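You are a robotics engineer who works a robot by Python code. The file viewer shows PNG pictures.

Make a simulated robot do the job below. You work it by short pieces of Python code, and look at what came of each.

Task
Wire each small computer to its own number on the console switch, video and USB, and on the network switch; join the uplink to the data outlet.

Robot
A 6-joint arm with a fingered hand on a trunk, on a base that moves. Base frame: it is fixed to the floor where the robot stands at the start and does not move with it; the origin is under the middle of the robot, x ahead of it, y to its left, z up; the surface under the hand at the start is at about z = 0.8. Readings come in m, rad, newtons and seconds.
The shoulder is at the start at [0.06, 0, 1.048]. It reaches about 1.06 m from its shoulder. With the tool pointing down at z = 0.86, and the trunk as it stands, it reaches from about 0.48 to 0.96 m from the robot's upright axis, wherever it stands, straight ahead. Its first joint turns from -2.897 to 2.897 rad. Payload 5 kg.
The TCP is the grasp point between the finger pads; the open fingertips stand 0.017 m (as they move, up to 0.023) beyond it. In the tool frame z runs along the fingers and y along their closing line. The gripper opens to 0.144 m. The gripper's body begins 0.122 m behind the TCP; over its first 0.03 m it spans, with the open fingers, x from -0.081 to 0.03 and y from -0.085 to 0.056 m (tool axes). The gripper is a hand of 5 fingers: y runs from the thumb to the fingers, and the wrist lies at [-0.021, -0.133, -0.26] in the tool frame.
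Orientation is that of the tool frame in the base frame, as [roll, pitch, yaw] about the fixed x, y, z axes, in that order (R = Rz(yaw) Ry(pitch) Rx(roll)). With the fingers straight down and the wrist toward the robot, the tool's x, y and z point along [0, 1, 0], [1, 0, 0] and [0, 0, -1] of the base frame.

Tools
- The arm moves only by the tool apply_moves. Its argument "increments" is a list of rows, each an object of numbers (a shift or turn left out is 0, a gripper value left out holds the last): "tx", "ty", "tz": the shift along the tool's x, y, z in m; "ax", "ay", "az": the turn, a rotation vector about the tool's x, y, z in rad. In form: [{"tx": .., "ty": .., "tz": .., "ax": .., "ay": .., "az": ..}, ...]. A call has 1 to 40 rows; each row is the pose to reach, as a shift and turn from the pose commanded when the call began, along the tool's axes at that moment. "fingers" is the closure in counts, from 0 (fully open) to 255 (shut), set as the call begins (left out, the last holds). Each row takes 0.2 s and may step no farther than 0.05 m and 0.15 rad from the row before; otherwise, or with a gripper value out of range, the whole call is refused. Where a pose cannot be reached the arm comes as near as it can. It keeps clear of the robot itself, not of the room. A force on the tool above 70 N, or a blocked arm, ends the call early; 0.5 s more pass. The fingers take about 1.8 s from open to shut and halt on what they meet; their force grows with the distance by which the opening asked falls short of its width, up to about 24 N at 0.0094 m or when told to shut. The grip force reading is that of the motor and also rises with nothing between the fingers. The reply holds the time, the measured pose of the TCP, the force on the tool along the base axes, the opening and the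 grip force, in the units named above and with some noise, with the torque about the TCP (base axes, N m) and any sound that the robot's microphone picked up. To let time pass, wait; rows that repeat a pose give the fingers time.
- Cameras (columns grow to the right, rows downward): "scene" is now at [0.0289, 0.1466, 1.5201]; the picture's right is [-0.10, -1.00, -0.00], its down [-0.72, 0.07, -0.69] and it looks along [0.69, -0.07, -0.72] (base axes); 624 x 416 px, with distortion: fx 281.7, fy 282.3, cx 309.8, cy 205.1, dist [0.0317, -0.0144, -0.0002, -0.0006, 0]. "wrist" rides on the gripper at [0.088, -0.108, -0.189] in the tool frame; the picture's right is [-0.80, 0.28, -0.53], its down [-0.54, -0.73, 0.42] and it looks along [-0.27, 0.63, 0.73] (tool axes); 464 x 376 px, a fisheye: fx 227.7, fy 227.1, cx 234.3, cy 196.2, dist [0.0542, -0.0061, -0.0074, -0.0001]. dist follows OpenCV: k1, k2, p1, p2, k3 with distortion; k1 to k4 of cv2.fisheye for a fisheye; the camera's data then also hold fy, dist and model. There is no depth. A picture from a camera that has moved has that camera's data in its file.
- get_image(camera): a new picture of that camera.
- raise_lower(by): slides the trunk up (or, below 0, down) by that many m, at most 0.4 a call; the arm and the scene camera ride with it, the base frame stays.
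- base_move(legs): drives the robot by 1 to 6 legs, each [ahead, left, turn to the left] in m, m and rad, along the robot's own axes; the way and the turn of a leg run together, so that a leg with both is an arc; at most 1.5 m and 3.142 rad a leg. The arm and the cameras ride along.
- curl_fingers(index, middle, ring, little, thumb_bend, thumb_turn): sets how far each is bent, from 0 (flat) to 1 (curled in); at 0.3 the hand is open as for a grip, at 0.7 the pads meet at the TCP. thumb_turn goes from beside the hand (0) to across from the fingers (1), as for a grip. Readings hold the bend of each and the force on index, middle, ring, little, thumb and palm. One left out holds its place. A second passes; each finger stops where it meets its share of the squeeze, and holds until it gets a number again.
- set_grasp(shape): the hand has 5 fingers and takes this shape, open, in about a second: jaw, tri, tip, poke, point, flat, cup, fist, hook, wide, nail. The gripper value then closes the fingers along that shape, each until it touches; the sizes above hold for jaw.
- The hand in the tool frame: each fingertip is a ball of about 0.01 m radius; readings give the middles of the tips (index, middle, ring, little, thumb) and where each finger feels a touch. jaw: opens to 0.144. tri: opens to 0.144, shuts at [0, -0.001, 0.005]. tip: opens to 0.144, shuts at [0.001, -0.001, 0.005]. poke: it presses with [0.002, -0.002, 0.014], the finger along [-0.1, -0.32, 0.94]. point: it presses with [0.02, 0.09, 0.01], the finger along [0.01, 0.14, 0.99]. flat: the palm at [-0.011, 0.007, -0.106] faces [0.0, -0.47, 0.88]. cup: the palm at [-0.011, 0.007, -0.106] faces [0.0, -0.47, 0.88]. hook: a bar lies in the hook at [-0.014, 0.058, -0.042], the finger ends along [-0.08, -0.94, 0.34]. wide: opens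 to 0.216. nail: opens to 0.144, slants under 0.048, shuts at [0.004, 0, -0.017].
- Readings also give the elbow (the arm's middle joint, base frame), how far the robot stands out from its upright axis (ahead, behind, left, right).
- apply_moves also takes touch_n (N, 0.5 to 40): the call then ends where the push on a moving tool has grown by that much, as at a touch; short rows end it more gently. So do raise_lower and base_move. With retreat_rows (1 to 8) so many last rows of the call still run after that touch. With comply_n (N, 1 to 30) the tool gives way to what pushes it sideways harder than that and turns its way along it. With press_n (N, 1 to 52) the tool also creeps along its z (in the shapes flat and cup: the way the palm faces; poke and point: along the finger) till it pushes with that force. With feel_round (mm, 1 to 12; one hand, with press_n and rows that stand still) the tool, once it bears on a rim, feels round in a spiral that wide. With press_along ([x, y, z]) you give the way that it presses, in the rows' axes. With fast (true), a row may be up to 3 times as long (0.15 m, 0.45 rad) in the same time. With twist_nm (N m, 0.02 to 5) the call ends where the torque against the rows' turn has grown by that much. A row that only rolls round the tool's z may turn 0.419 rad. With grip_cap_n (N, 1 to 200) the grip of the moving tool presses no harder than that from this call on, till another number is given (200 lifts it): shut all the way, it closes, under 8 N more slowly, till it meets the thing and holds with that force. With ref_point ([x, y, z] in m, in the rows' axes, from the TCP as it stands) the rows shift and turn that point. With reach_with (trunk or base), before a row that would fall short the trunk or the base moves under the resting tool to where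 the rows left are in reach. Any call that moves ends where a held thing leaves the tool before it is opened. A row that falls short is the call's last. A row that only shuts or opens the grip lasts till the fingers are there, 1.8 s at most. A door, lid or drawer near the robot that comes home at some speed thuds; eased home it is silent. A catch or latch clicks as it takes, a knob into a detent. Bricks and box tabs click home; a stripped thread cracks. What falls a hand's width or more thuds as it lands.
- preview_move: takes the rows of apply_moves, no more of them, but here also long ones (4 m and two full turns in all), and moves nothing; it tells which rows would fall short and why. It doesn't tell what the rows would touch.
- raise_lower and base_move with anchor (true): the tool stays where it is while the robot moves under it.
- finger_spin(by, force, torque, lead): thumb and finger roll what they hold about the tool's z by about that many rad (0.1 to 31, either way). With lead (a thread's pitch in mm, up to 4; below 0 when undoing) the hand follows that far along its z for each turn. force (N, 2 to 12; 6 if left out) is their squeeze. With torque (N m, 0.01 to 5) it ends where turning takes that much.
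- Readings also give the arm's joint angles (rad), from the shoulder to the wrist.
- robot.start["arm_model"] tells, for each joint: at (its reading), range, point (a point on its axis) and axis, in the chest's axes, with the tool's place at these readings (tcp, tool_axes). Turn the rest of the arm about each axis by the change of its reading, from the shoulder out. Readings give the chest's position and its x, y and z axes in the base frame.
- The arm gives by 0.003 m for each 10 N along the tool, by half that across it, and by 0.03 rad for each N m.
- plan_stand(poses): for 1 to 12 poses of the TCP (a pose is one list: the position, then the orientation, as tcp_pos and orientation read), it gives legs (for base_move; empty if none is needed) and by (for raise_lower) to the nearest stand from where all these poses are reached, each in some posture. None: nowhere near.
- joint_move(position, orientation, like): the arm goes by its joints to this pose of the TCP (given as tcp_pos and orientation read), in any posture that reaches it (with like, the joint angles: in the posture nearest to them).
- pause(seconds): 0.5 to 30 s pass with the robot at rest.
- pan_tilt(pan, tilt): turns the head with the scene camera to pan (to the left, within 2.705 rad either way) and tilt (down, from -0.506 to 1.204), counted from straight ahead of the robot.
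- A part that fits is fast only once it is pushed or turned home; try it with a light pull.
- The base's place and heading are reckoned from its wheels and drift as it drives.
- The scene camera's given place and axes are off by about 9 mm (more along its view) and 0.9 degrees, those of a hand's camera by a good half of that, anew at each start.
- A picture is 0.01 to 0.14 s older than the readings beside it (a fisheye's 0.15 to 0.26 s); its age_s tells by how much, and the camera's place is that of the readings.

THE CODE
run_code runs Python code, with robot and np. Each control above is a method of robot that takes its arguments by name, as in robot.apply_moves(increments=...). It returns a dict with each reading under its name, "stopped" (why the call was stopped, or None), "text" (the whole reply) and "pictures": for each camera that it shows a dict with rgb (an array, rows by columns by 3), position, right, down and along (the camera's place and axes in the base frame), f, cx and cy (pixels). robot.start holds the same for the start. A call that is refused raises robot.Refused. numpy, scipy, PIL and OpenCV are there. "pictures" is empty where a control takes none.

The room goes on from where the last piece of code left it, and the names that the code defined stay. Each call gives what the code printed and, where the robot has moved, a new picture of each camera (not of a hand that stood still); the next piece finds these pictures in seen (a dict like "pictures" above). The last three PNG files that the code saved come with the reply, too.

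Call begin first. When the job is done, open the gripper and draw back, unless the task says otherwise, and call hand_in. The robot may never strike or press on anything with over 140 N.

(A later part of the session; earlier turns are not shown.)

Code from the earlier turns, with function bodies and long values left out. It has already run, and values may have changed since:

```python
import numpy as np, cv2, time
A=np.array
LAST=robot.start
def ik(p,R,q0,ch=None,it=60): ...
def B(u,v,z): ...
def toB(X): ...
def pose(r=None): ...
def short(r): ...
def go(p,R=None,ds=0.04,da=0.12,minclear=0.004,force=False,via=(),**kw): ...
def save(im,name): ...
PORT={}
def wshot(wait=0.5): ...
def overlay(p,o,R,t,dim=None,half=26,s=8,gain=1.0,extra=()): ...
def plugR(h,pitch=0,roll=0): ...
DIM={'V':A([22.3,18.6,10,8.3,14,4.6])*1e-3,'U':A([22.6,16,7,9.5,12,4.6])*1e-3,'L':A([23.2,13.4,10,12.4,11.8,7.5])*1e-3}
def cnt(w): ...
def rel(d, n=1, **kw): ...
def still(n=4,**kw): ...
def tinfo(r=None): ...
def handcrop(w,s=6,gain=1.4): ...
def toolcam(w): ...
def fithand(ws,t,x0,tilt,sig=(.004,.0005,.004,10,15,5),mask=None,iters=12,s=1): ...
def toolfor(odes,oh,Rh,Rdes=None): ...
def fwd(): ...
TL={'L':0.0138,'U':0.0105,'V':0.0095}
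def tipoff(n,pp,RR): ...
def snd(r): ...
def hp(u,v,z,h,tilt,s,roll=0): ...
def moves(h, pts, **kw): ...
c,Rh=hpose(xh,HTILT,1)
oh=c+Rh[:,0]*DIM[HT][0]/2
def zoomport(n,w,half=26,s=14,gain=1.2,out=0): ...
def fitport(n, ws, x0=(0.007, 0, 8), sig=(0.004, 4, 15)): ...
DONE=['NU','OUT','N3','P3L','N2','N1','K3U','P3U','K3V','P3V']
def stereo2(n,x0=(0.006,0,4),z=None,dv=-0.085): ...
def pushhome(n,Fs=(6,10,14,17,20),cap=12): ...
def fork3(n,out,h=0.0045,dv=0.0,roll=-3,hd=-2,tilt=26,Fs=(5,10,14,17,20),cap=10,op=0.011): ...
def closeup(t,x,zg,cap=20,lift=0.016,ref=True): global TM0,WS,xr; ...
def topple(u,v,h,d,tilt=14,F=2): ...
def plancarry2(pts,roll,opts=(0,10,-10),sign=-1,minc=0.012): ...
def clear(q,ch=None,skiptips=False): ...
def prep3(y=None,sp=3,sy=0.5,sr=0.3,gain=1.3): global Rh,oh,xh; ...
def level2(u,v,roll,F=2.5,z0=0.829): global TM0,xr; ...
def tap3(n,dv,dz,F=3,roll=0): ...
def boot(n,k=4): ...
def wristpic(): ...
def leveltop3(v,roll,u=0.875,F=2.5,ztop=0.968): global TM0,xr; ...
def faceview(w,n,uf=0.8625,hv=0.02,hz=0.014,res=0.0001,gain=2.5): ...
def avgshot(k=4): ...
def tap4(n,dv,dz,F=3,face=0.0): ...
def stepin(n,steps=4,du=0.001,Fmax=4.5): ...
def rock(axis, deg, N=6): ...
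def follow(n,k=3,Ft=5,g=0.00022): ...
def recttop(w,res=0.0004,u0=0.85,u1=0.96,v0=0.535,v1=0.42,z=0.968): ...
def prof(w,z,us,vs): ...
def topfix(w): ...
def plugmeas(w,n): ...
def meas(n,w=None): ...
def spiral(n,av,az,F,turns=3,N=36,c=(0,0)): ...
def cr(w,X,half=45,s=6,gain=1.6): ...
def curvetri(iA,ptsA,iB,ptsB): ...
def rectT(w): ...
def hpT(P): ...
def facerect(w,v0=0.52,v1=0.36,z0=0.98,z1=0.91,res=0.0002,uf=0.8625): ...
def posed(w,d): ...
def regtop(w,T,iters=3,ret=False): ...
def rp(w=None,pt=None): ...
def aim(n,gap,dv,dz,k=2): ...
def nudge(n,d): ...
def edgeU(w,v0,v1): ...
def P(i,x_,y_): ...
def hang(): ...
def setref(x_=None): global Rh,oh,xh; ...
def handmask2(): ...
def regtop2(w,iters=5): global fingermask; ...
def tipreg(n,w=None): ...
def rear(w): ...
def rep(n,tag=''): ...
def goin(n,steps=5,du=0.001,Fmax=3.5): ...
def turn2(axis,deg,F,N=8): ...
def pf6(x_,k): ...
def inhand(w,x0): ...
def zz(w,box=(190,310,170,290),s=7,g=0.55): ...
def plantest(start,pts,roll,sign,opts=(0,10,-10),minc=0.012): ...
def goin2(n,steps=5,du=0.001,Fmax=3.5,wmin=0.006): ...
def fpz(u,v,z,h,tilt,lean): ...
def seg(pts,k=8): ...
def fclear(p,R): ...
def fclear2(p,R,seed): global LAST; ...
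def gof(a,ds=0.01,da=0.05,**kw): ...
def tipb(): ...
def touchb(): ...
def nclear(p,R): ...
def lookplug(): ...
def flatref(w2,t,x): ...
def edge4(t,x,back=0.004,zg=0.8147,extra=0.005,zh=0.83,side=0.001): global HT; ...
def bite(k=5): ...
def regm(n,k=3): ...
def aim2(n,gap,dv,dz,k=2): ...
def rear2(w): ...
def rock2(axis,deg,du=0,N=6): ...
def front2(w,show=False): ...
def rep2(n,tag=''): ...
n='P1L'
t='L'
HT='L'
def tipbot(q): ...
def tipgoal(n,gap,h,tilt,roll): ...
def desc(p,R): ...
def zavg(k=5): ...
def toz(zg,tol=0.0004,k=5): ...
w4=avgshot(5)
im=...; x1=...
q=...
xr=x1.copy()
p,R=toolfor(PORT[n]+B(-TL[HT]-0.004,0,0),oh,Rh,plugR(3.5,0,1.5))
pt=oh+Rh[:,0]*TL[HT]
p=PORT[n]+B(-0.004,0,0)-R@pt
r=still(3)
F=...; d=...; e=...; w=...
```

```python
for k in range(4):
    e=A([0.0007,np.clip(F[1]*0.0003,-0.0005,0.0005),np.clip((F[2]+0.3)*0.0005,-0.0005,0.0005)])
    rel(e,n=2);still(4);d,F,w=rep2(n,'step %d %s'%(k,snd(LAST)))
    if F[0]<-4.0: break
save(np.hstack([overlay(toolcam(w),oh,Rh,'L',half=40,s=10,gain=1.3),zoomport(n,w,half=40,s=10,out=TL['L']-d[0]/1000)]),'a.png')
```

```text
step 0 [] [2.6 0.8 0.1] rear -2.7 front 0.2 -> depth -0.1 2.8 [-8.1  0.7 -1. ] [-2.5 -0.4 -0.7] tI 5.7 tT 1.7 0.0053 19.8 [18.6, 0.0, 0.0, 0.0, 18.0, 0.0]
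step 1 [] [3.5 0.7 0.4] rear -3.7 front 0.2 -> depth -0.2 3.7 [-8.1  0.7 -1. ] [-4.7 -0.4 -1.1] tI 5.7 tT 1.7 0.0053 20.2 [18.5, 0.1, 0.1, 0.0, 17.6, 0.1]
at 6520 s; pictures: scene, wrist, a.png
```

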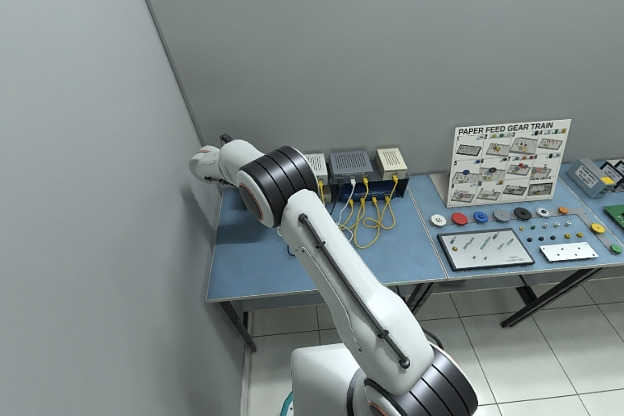

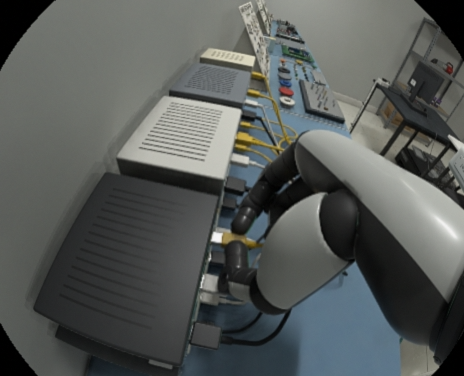

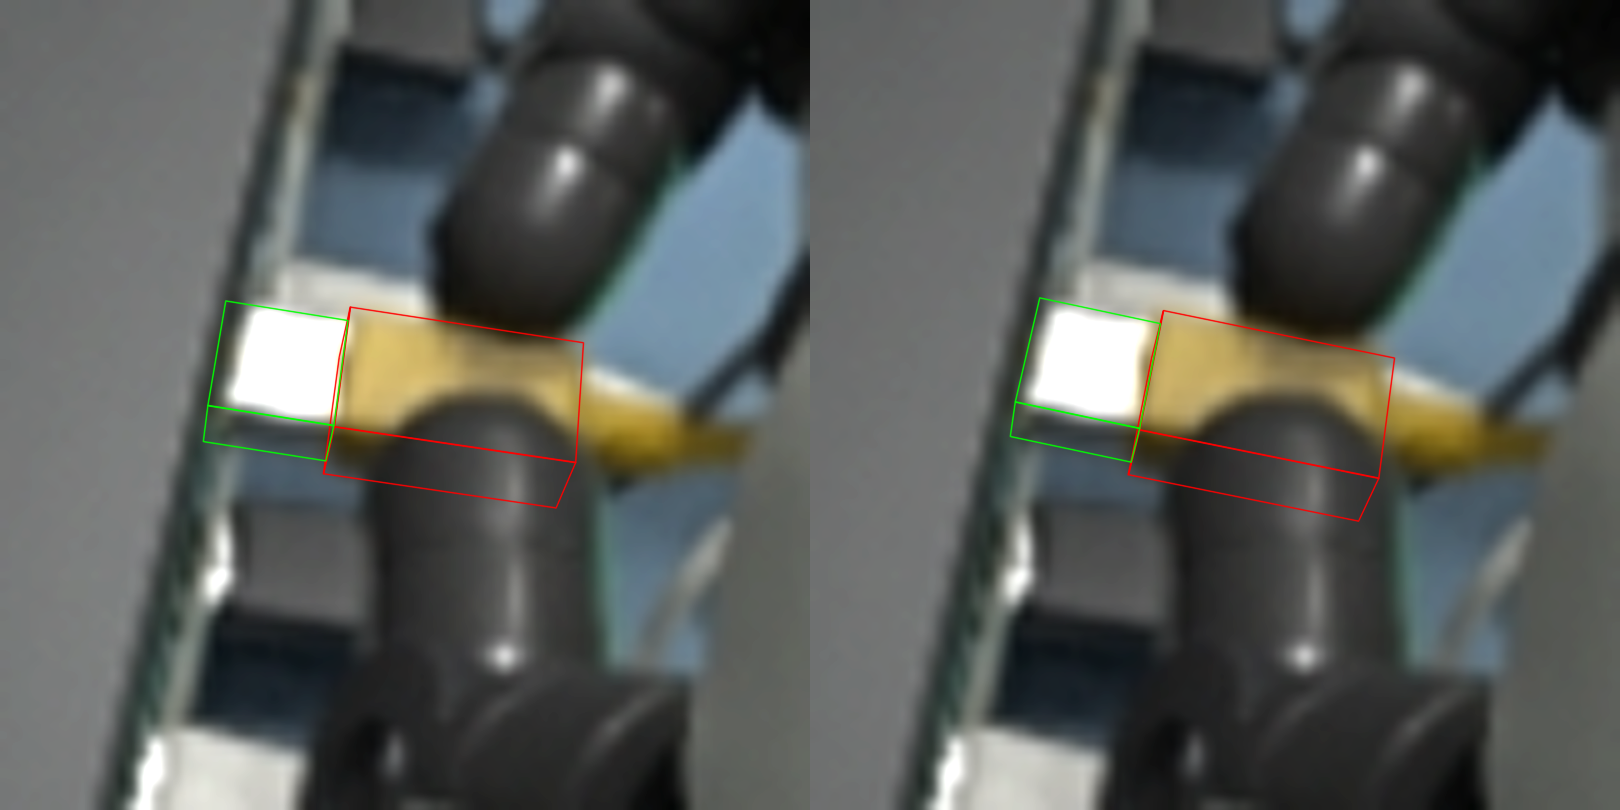

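```python
ims=[]
for ax,dg in [(0,2.5),(1,2),(1,-4),(1,2)]:
    d,F,w=rock2(ax,dg,du=0.0003 if F[0]>-4.5 else 0);ims.append(overlay(toolcam(w),oh,Rh,'L',half=28,s=8,gain=1.2))
    if F[0]<-7.5 or F[0]>-1.5: break
save(np.hstack(ims),'a.png')
```

```text
rock 0 +2.5 [] [3.8 0.5 0.2] rear -0.8 front 0.1 -> depth 3.0 3.9 [-7.8  0.9  1.7] [-3.2  1.4 -1.5] tI 5.7 tT 3.4 0.0052 20.4 [17.4, 0.1, 0.0, 0.0, 18.6, 0.1]
rock 1 +2.0 [] [ 3.4  0.8 -0.4] rear -0.4 front 0.4 -> depth 3.0 3.8 [-7.8  2.7  1.6] [-4.3  1.1 -0.6] tI 5.7 tT 2.0 0.0053 20.3 [17.5, 0.1, 0.0, 0.0, 17.4, 0.1]
rock 1 -4.0 [] [ 3.9  0.7 -0.1] rear -0.4 front 2.4 -> depth 3.5 6.3 [-7.9 -0.9  1.8] [-3.7  1.8 -0.1] tI 5.7 tT 2.0 0.0051 20.3 [17.3, 0.1, 0.0, 0.0, 18.2, 0.0]
rock 1 +2.0 [] [3.8 0.6 0.1] rear -0.4 front 0.4 -> depth 3.4 4.2 [-7.7  0.9  1.9] [-2.3  3.2 -1.1] tI 5.7 tT 2.1 0.005 19.6 [16.8, 0.1, 0.1, 0.1, 18.9, 0.1]
at 6533 s; pictures: scene, wrist, a.png
```

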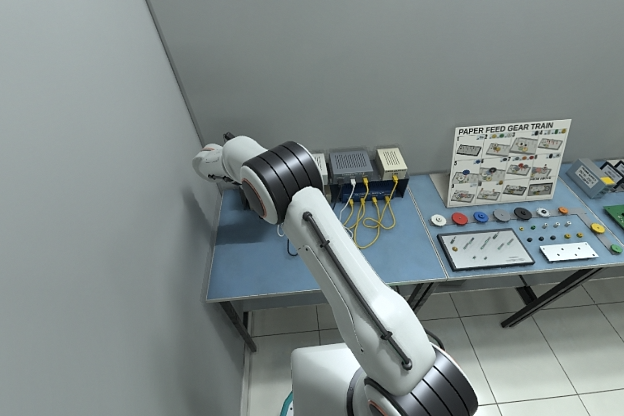

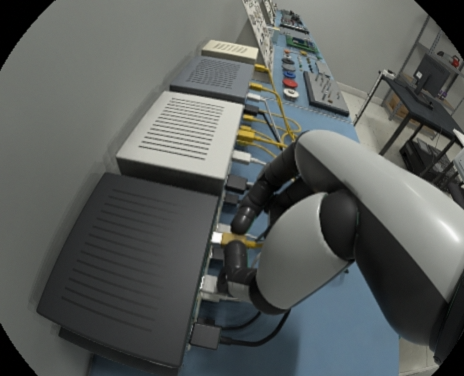

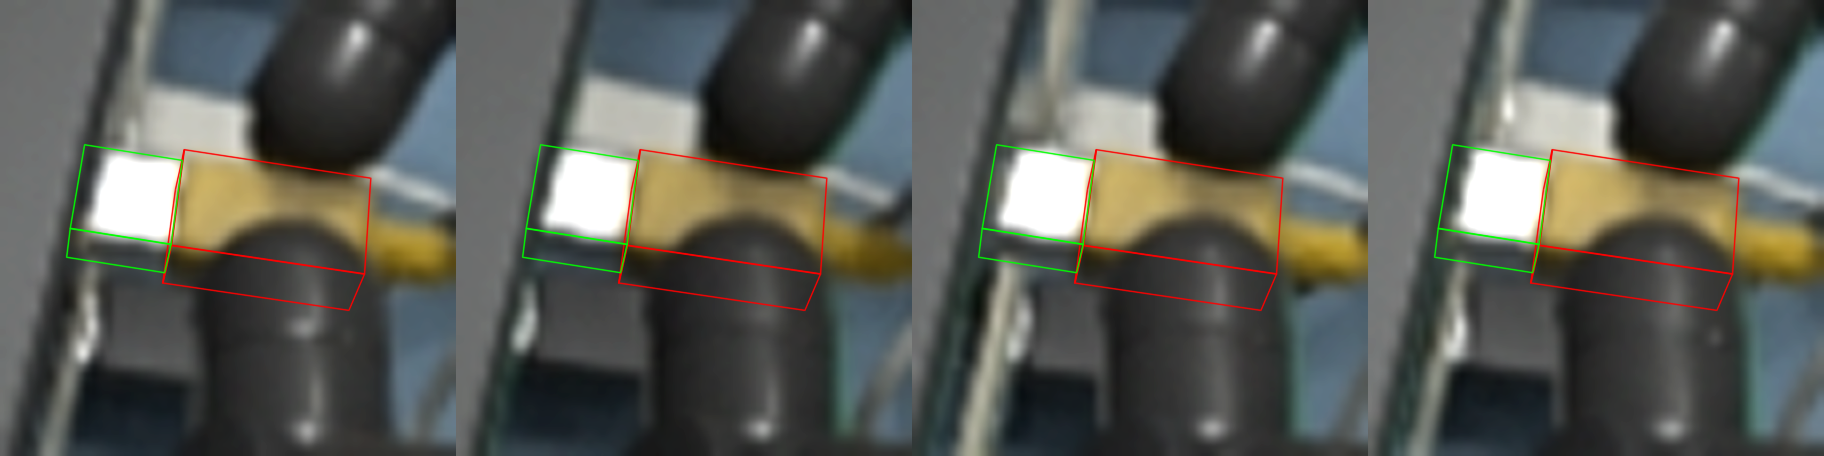

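```python
ims=[]
for k in range(4):
    e=A([0.0005 if F[0]>-5 else 0,np.clip(F[1]*0.00025,-0.0007,0.0007),np.clip((F[2]+0.3)*0.0003,-0.0004,0.0004)])
    rel(e,n=2);still(4);d,F,w=rep2(n,'step %d %s'%(k,snd(LAST)));ims.append(overlay(toolcam(w),oh,Rh,'L',half=28,s=8,gain=1.2))
    if F[0]<-5.5: break
save(np.hstack(ims),'a.png')
```

```text
step 0 [] [ 4.1  0.8 -0.1] rear -0.3 front 2.4 -> depth 3.8 6.5 [-7.8  0.9  1.8] [-6.1  0.9 -0.3] tI 5.7 tT 1.8 0.0051 20.3 [17.7, 0.0, 0.0, 0.0, 18.1, 0.0]
at 6535 s; pictures: scene, wrist, a.png
```

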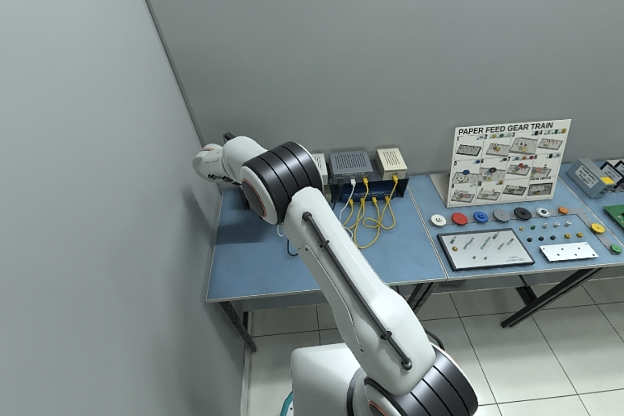

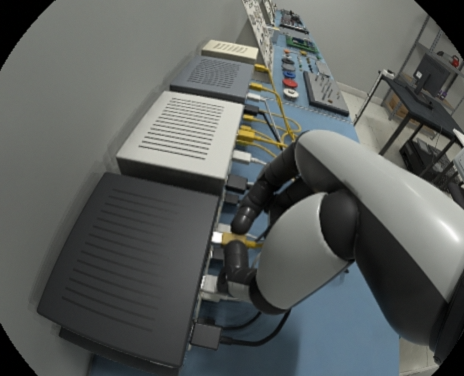

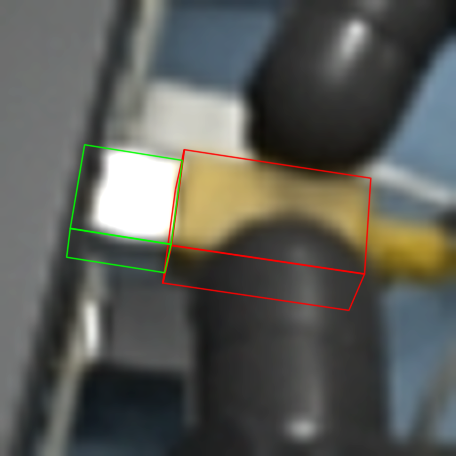

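```python
ims=[];print(LAST['joint angles'])
for ax,dg in [(2,-2),(0,2),(0,-4.5),(0,2.5)]:
    d,F,w=rock2(ax,dg,du=0.0004 if F[0]>-4.5 else 0);ims.append(overlay(toolcam(w),oh,Rh,'L',half=28,s=8,gain=1.2));print(LAST['joint angles'][4],LAST['touch'])
    if F[0]<-8.5 or F[0]>-1.5: break
save(np.hstack(ims),'a.png')
```

```text
[-0.565, 0.922, 0.0, 1.258, 2.815, -1.482, 0.082]
rock 2 -2.0 [] [ 4.5  1.  -0.3] rear -0.7 front 2.4 -> depth 3.8 6.9 [-9.6  0.8  1.7] [-2.9  1.2 -0.1] tI 4.6 tT 1.8 0.0051 19.9 [18.8, 0.0, 0.0, 0.0, 19.1, 0.0]
2.841 [[-0.001, 0.0057, -0.0079], None, None, None, [-0.0021, -0.0077, -0.0074]]
rock 0 +2.0 [] [ 4.8  1.4 -0.3] rear -0.6 front 0.8 -> depth 4.2 5.6 [-9.6  1.   3.8] [-4.   0.3 -0.5] tI 4.6 tT 2.2 0.0051 20.0 [18.6, 0.0, 0.0, 0.1, 17.9, 0.0]
2.85 [[-0.002, 0.0065, -0.0084], None, None, None, [-0.0011, -0.008, -0.0084]]
rock 0 -4.5 [] [ 5.9  1.5 -0.1] rear -3.7 front 0.0 -> depth 2.2 5.9 [-9.9  0.4 -0.8] [-3.5  0.6 -0.3] tI 4.6 tT 3.1 0.0051 20.6 [17.9, 0.0, 0.0, 0.0, 18.0, 0.0]
2.85 [[-0.001, 0.0067, -0.0077], None, None, None, [-0.0022, -0.0072, -0.0084]]
rock 0 +2.5 [] [ 6.5  0.9 -0.4] rear -0.6 front 4.3 -> depth 5.9 10.8 [-10.    0.9   1.6] [-3.2  0.3  0.4] tI 4.6 tT 2.5 0.005 19.9 [17.9, 0.0, 0.0, 0.1, 17.9, 0.1]
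2.852 [[-0.0016, 0.0067, -0.0062], None, None, None, [-0.0012, -0.0087, -0.0077]]
at 6548 s; pictures: scene, wrist, a.png
```

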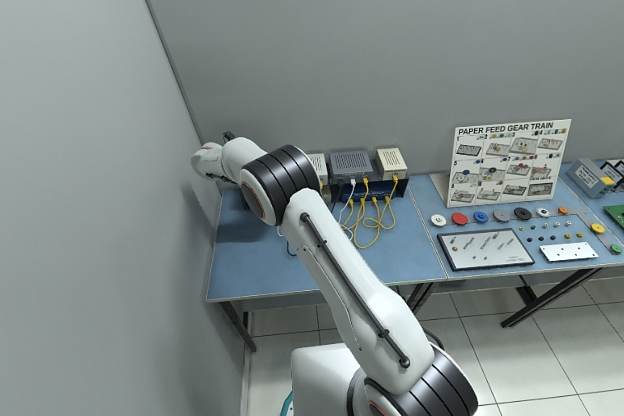

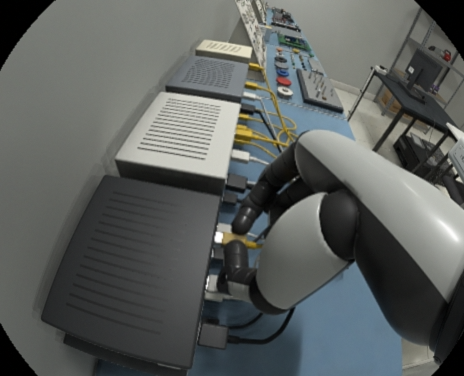

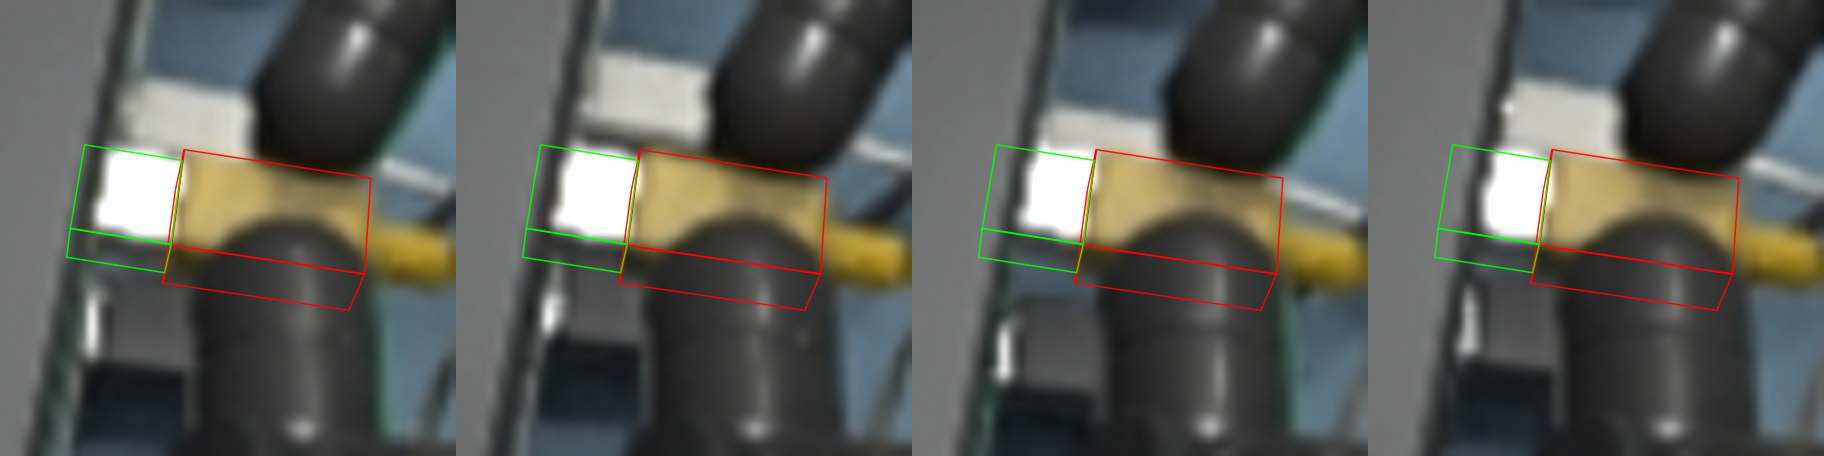

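```python
ims=[]
for k in range(4):
    e=A([0.0007,np.clip(F[1]*0.00025,-0.0005,0.0005),np.clip((F[2]+0.3)*0.0003,-0.0004,0.0004)])
    rel(e,n=2);still(4);d,F,w=rep2(n,'step %d %s'%(k,snd(LAST)));ims.append(overlay(toolcam(w),oh,Rh,'L',half=28,s=8,gain=1.2));print(LAST['joint angles'][4],LAST['touch'],clear(A(LAST['joint angles'])))
    if F[0]<-5.5 or d[0]>8.7: break
save(np.hstack(ims),'a.png')
```

```text
step 0 [] [ 6.5  0.9 -0.2] rear -0.8 front 4.3 -> depth 5.7 10.8 [-10.    0.9   1.6] [-4.2  0.6  0.2] tI 4.6 tT 2.5 0.0053 20.1 [18.4, 0.0, 0.0, 0.0, 18.7, 0.1]
2.852 [[-0.0017, 0.007, -0.0075], None, None, None, [-0.0001, -0.0078, -0.0081]] (0.0007043527511911944, 'rack', 4)
step 1 [] [7.1 0.6 0.1] rear -1.3 front 4.4 -> depth 5.8 11.5 [-9.8  0.9  1.5] [-6.   0.9 -1.2] tI 4.6 tT 2.5 0.0053 19.6 [18.0, 0.1, 0.1, 0.0, 18.6, 0.1]
2.854 [[-0.0028, 0.0067, -0.0072], None, None, None, [0.0005, -0.0083, -0.0084]] (9.538716534874744e-05, 'rack', 4)
at 6553 s; pictures: scene, wrist, a.png
```

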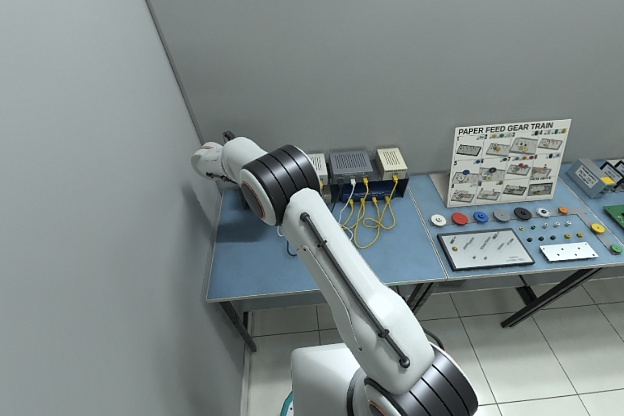

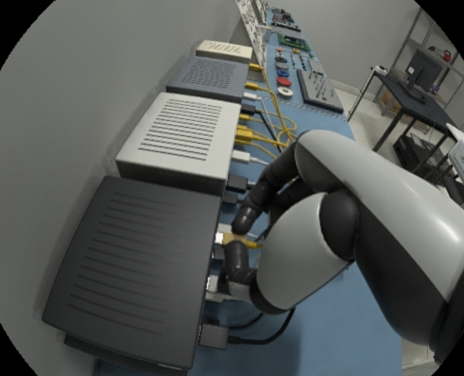

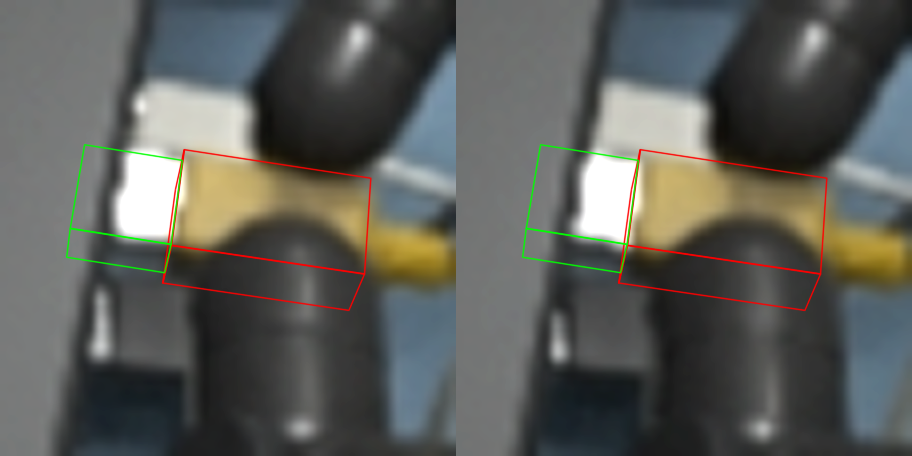

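```python
rel([-0.0011,0,0],n=2);r=still(4);F=toB(A(r['mean force']));print(np.round(F,1))
if F[0]<-2.5: rel([-0.0006,0,0],n=2);r=still(4);F=toB(A(r['mean force']));print(np.round(F,1))
d,F,w=rep2(n,'eased')
r=moves(0,[(0,0,0),(0,0,0.0005),(0,0,0.001),(0,0,0.002),(0,0,0.003)],fingers=cnt(DIM[t][1]-0.001),grip_cap_n=200);print(short(r),tinfo(),snd(r));w1=wshot(0.3)
r=rel([-0.002,0,0.004],n=2);print(short(r),tinfo(),snd(r));r=rel([-0.012,0,0.006],n=3);print(short(r),tinfo(),snd(r));w2=wshot(0.3)
save(np.hstack([handcrop(w,6,1.2),handcrop(w1,6,1.2),handcrop(w2,6,1.2)]),'a.png')
```

```text
[-1.2  0.8  0.4]
eased [ 6.9  0.8 -0.1] rear -1.1 front 4.3 -> depth 5.8 11.2 [-9.8  0.9  1.5] [-0.3  0.3  0.2] tI 4.6 tT 2.5 0.0053 20.0 [18.5, 0.0, 0.0, 0.0, 18.7, 0.0]
B[0.8467 0.3929 0.9294] F[ 0.5 -0.4 -0.4] w0.0128 ff0.0 st=None  ff[0.1, 0.0, 0.1, 0.1, 0.1, 0.0] tipI[0.0038, 0.0169, -0.016] tipT[0.003, -0.0173, -0.0174] touchINone touchTNone []
B[0.8428 0.3944 0.9338] F[0.4 0.2 0.1] w0.0129 ff0.1 st=None  ff[0.0, 0.0, 0.0, 0.0, 0.1, 0.0] tipI[0.0038, 0.0169, -0.016] tipT[0.003, -0.0173, -0.0174] touchINone touchTNone []
B[0.8304 0.3926 0.9402] F[-0.5  0.2  0.7] w0.0129 ff0.0 st=None  ff[0.0, 0.0, 0.0, 0.0, 0.0, 0.1] tipI[0.0038, 0.0169, -0.016] tipT[0.003, -0.0173, -0.0174] touchINone touchTNone []
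at 6560 s; pictures: scene, wrist, a.png
```

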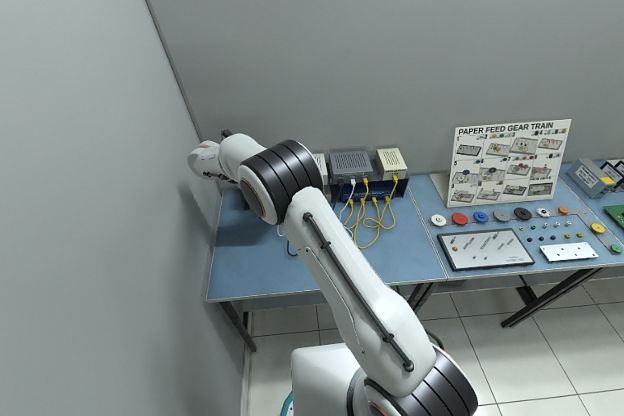

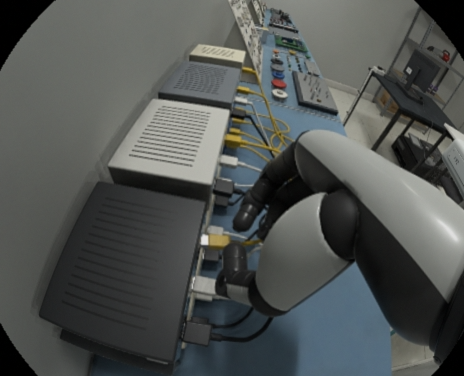

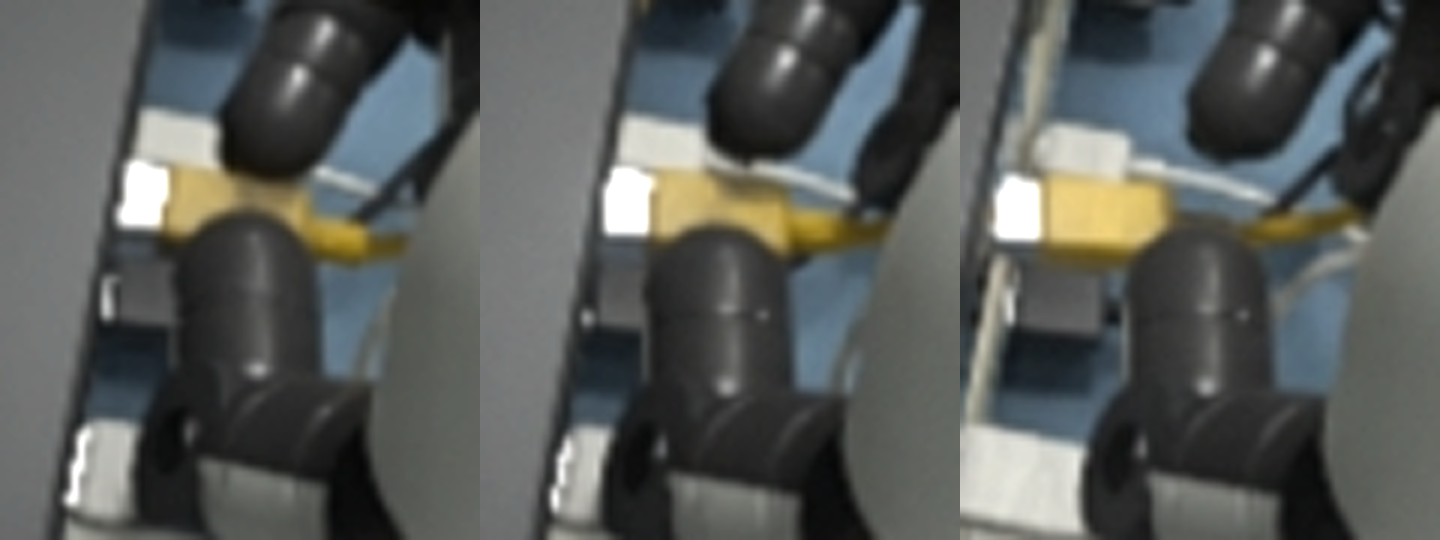

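```python
r=rel([-0.012,0,0.006],n=3)
p,R=hp(0.812,0.391,0.96,0,25,1,2);go(p,R,ds=0.006,da=0.04,minclear=0)
xp,c,im,ws=stereo2(n,x0=(0.007,3,4));save(im,'a.png')
```

```text
out 6.1 yaw 7.2 pitch 2.2 [0.1 0.2 0.8] centre [0.845  0.3898 0.931 ]
out 6.1 yaw 7.2 pitch 2.1 [0.1 0.2 0.8] centre [0.845  0.3898 0.931 ]
at 6566 s; pictures: scene, wrist, a.png
```

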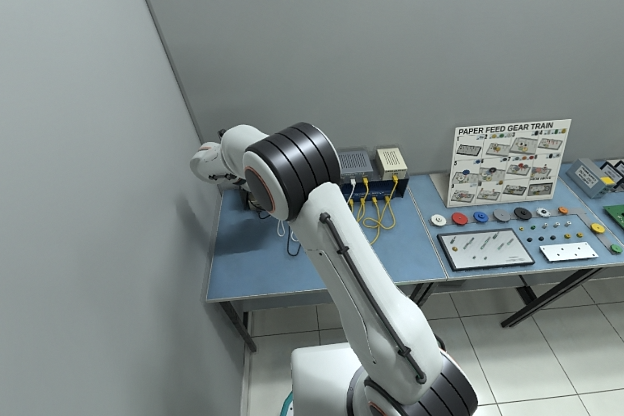

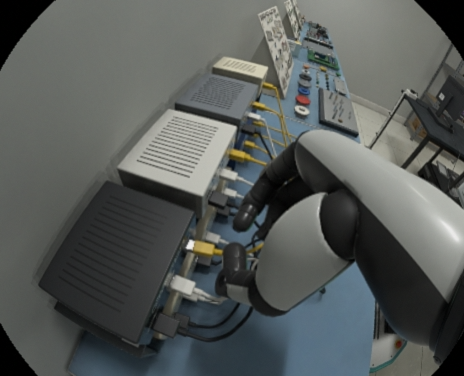

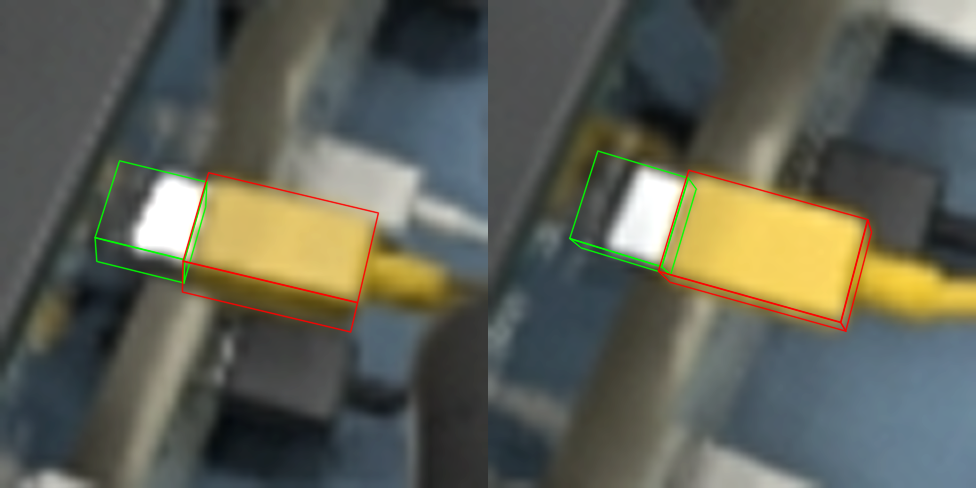

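```python
got,im=fork3(n,0.0061,h=0.0065,dv=-0.004,roll=6,hd=1,Fs=(2,));print(got,np.round(boot(n)*1000,1));save(im,'a.png')
```

```text
at [ 0.4 -5.   6.2] B[0.8244 0.3891 0.9212] F[0.5 0.1 0.3] w0.0104 ff0.0 st=None 
boot B[0.8243 0.3889 0.921 ] F[ 0.8 -1.1 -0.7] w0.0002 ff9.7 st=None  ff[8.4, 0.1, 0.1, 0.0, 7.6, 0.0] tipI[0.0041, 0.0098, -0.0152] tipT[0.0032, -0.0119, -0.0177] touchI[0.0023, 0.0031, -0.0067] touchT[0.002, -0.0043, -0.0072]
2 ball-rear -19.0 dv -5.5 dz 5.8 [-1.7 -0.9  0.2] ff[8.6, 0.0, 0.0, 0.0, 7.6, 0.0] tipI[0.0041, 0.0098, -0.0152] tipT[0.0032, -0.0119, -0.0177] touchI[0.0029, 0.0026, -0.0052] touchT[0.0027, -0.0042, -0.0076] []
False [-38.9  -4.1  -4.3]
at 6577 s; pictures: scene, wrist, a.png
```

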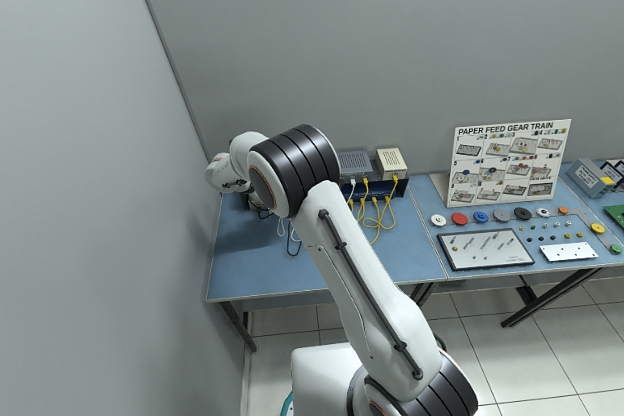

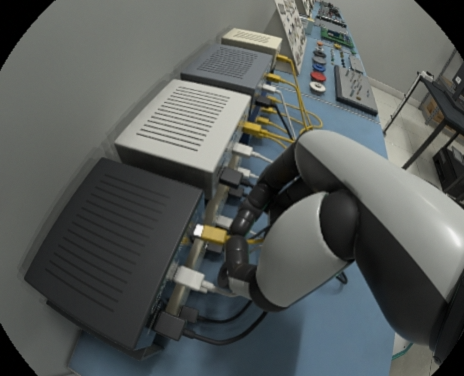

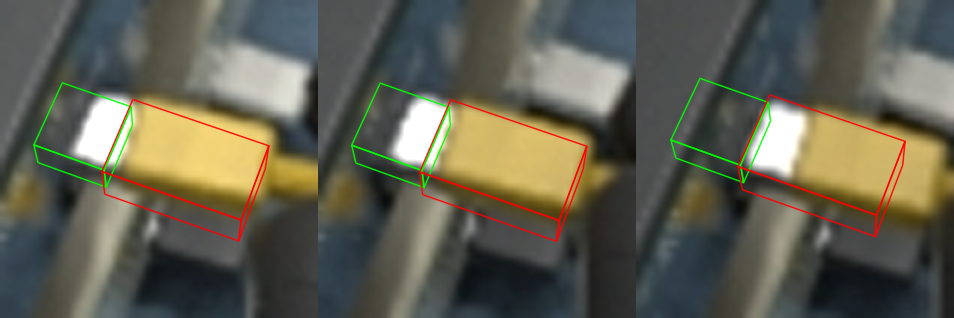

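```python
for k in range(4):
    b_=boot(n,3)*1000;e=A([0,np.clip(0.3-b_[1],-2,2),np.clip(-1.0-b_[2],-1.5,1.5)])
    if abs(e[1])<0.6 and abs(e[2])<0.6: break
    rel(e/1000,n=3);r=still(4);F=toB(A(r['mean force']));print(np.round(b_,1),'->',np.round(boot(n,2)*1000,1),np.round(F,1),tinfo(),snd(r))
    if np.abs(F[1:]).max()>3: break
w=avgshot(2);xp,c,im=fitport(n,[w],x0=(0.006,0,0),sig=(.003,4,2));save(im,'a.png')
```

```text
[-39.   -3.9  -4.2] -> [-38.2  -2.7  -2.1] [-3.2 -1.2 -0.1] ff[9.2, 0.0, 0.0, 0.0, 7.6, 0.0] tipI[0.0041, 0.0098, -0.0152] tipT[0.0032, -0.0119, -0.0177] touchI[0.0017, 0.003, -0.0062] touchT[0.0022, -0.0039, -0.0068] []
[-37.7  -2.7  -1.7] -> [-39.4  -0.3  -1.1] [-3.1 -1.1 -0.4] ff[9.3, 0.1, 0.1, 0.1, 7.8, 0.1] tipI[0.0041, 0.0098, -0.0152] tipT[0.0032, -0.0119, -0.0177] touchI[0.0004, 0.003, -0.007] touchT[0.0018, -0.0035, -0.008] []
out 6.2 yaw 2.3 pitch 0.4 [0.2 0.5 1. ] centre [0.8447 0.3915 0.9316]
at 6586 s; pictures: scene, wrist, a.png
```

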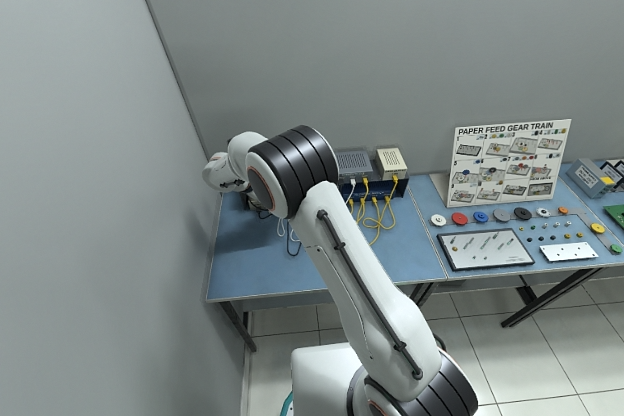

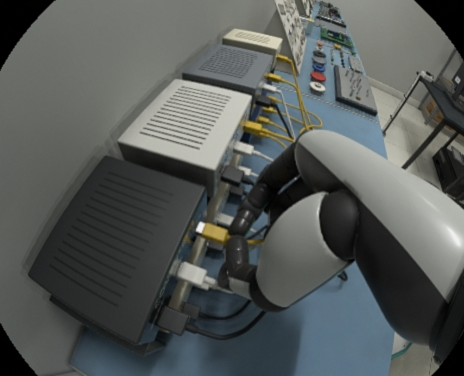

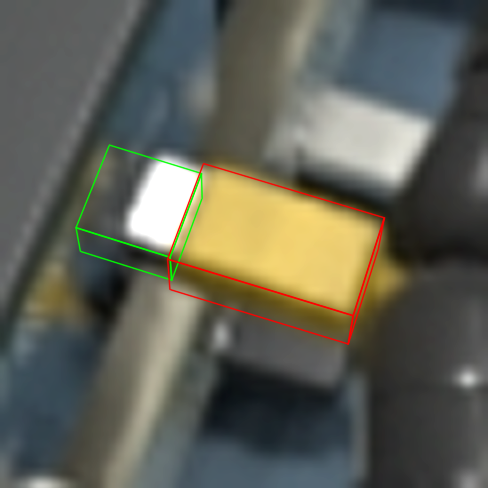

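```python
rel([0,0.001,0],n=2);r=still(3);print(np.round(toB(A(r['mean force'])),1))
got,im=pushhome(n,Fs=(6,9,12,15),cap=10);print(got,np.round(boot(n,2)*1000,1));save(im,'a.png')
```

```text
[-0.8 -1.2 -0.4]
6 ball-rear -17.5 dv 1.3 dz 10.0 [-4.9 -1.2 -0. ] ff[10.2, 0.1, 0.0, 0.1, 8.1, 0.1] tipI[0.0041, 0.0098, -0.0152] tipT[0.0032, -0.0119, -0.0177] touchI[0.0033, 0.0026, -0.0059] touchT[0.0018, -0.0038, -0.0064] []
9 ball-rear -16.8 dv -0.0 dz 8.6 [-7.3 -0.9 -0.1] ff[12.7, 0.1, 0.1, 0.0, 8.6, 0.0] tipI[0.0041, 0.0098, -0.0152] tipT[0.0032, -0.0119, -0.0177] touchI[0.0027, 0.0041, -0.0065] touchT[0.0019, -0.0037, -0.0074] []
12 ball-rear -13.0 dv 0.7 dz 8.3 [-9.8 -1.  -0. ] ff[14.3, 0.0, 0.0, 0.0, 8.4, 0.0] tipI[0.0041, 0.0098, -0.0152] tipT[0.0032, -0.0119, -0.0177] touchI[0.0042, 0.003, -0.0057] touchT[0.0012, -0.0028, -0.007] []
15 ball-rear -12.0 dv 0.3 dz 8.9 [-11.6  -2.5   0. ] ff[23.1, 0.0, 0.0, 0.1, 9.6, 0.0] tipI[0.0043, 0.009, -0.0159] tipT[0.0031, -0.013, -0.0169] touchI[0.0062, 0.0023, -0.0061] touchT[0.0017, -0.0042, -0.007] ['heard: snap']
True [-30.4   1.8  -0.3]
at 6596 s; pictures: scene, wrist, a.png
```

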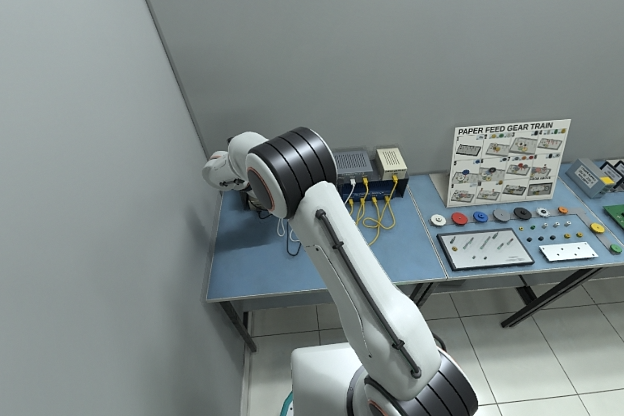

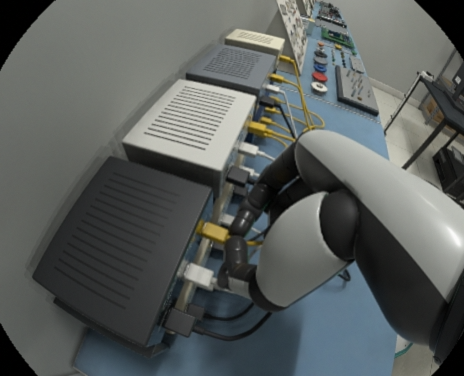

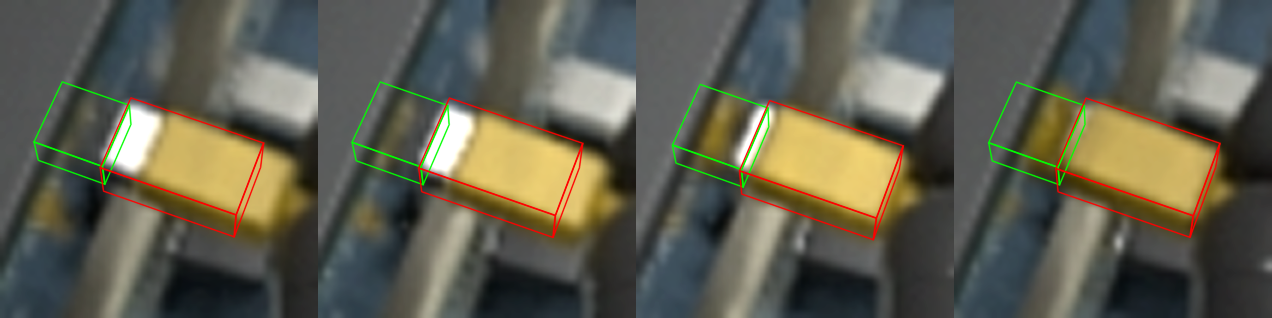

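```python
still(4,press_n=1,press_along=fwd());print(short(LAST))
r=moves(0,[(0,0,0),(-0.001,-0.001,0.002),(-0.002,-0.001,0.005),(-0.003,-0.001,0.012),(-0.004,-0.001,0.02)],fingers=cnt(0.014),grip_cap_n=200);print(short(r),tinfo(),snd(r))
r=rel([-0.025,0,0.012],n=3);print(short(r),tinfo(),snd(r));w=avgshot(3);xp,c,im=fitport(n,[w],x0=(0.001,0,0));DONE.append(n);print(len(DONE))
save(np.hstack([im,cv2.resize(w['rgb'],(602,488))]),'a.png')
```

```text
B[0.8313 0.394  0.9242] F[ 0.7 -2.2 -1.1] w0.0002 ff9.6 st=None 
B[0.8268 0.3953 0.9437] F[0.1 0.1 0.7] w0.0151 ff0.0 st=None  ff[0.1, 0.0, 0.0, 0.0, 0.0, 0.0] tipI[0.0042, 0.0177, -0.0153] tipT[0.003, -0.0193, -0.0184] touchINone touchTNone []
B[0.8025 0.3958 0.9552] F[-0.1  0.7 -0.1] w0.0151 ff0.0 st=None  ff[0.0, 0.1, 0.1, 0.0, 0.0, 0.0] tipI[0.0042, 0.0177, -0.0153] tipT[0.003, -0.0193, -0.0184] touchINone touchTNone []
out 0.6 yaw 2.3 pitch 1.9 [0.2 0.7 1.5] centre [0.8504 0.3917 0.9313]
20
at 6601 s; pictures: scene, wrist, a.png
```

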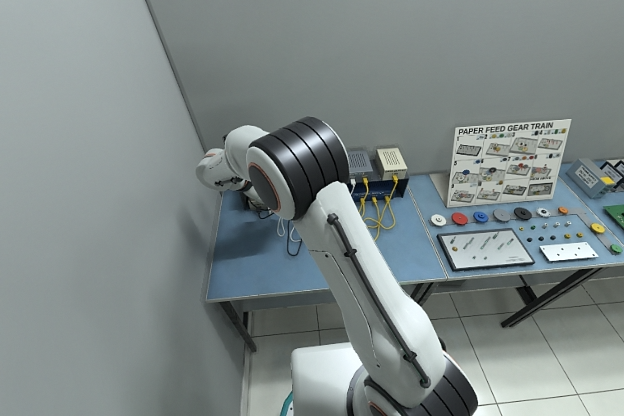

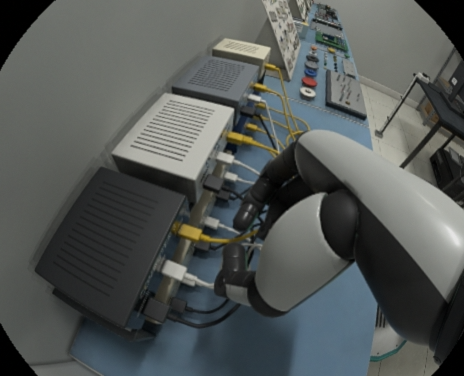

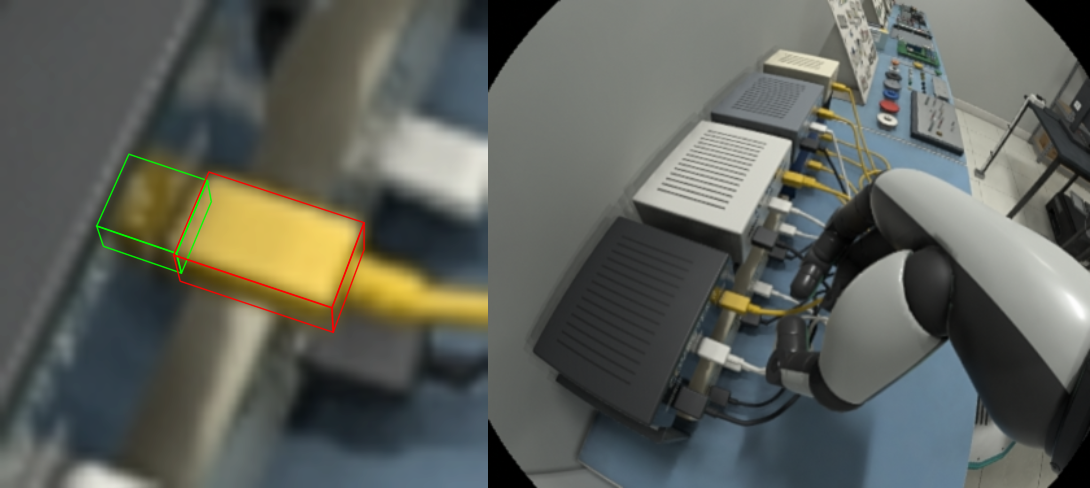

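```python
p,R=hp(0.78,0.39,1.02,5,25,1,2);go(p,R,ds=0.015,da=0.05)
views=[]
for v_ in (0.36,0.26,0.16,0.06,-0.04,-0.13):
    p,R=hp(0.77,v_,1.01,15,25,1,0)
    try: go(p,R,ds=0.025,da=0.06)
    except RuntimeError as e: print(v_,e);break
    w=avgshot(3);views.append(w);print(v_,short(LAST),np.round(toB(w['position']),3))
save(np.vstack([np.hstack([w['rgb'] for w in views[:3]]),np.hstack([w['rgb'] for w in (views[3:]+views)[:3]])]),'a.png')
```

```text
0.36 B[0.774  0.3599 0.9923] F[ 0.4 -0.2 -0.6] w0.0151 ff0.0 st=None  [0.745 0.46  1.199]
0.26 B[0.776  0.2627 0.9959] F[-0.3 -0.1  0. ] w0.0151 ff0.0 st=None  [0.746 0.362 1.202]
0.16 B[0.773  0.162  0.9918] F[-0.7  0.1  0. ] w0.0151 ff0.0 st=None  [0.742 0.262 1.198]
0.06 B[0.7727 0.0591 0.9922] F[-0.1 -0.  -0.7] w0.0151 ff0.0 st=None  [0.744 0.159 1.198]
-0.04 B[ 0.7753 -0.0366  0.9938] F[-0.2  0.4 -0.8] w0.0151 ff0.0 st=None  [0.746 0.063 1.2  ]
-0.13 B[ 0.7713 -0.1296  0.9935] F[0.  0.6 0.9] w0.0151 ff0.0 st=None  [ 0.741 -0.03   1.2  ]
at 6621 s; pictures: scene, wrist, a.png
```

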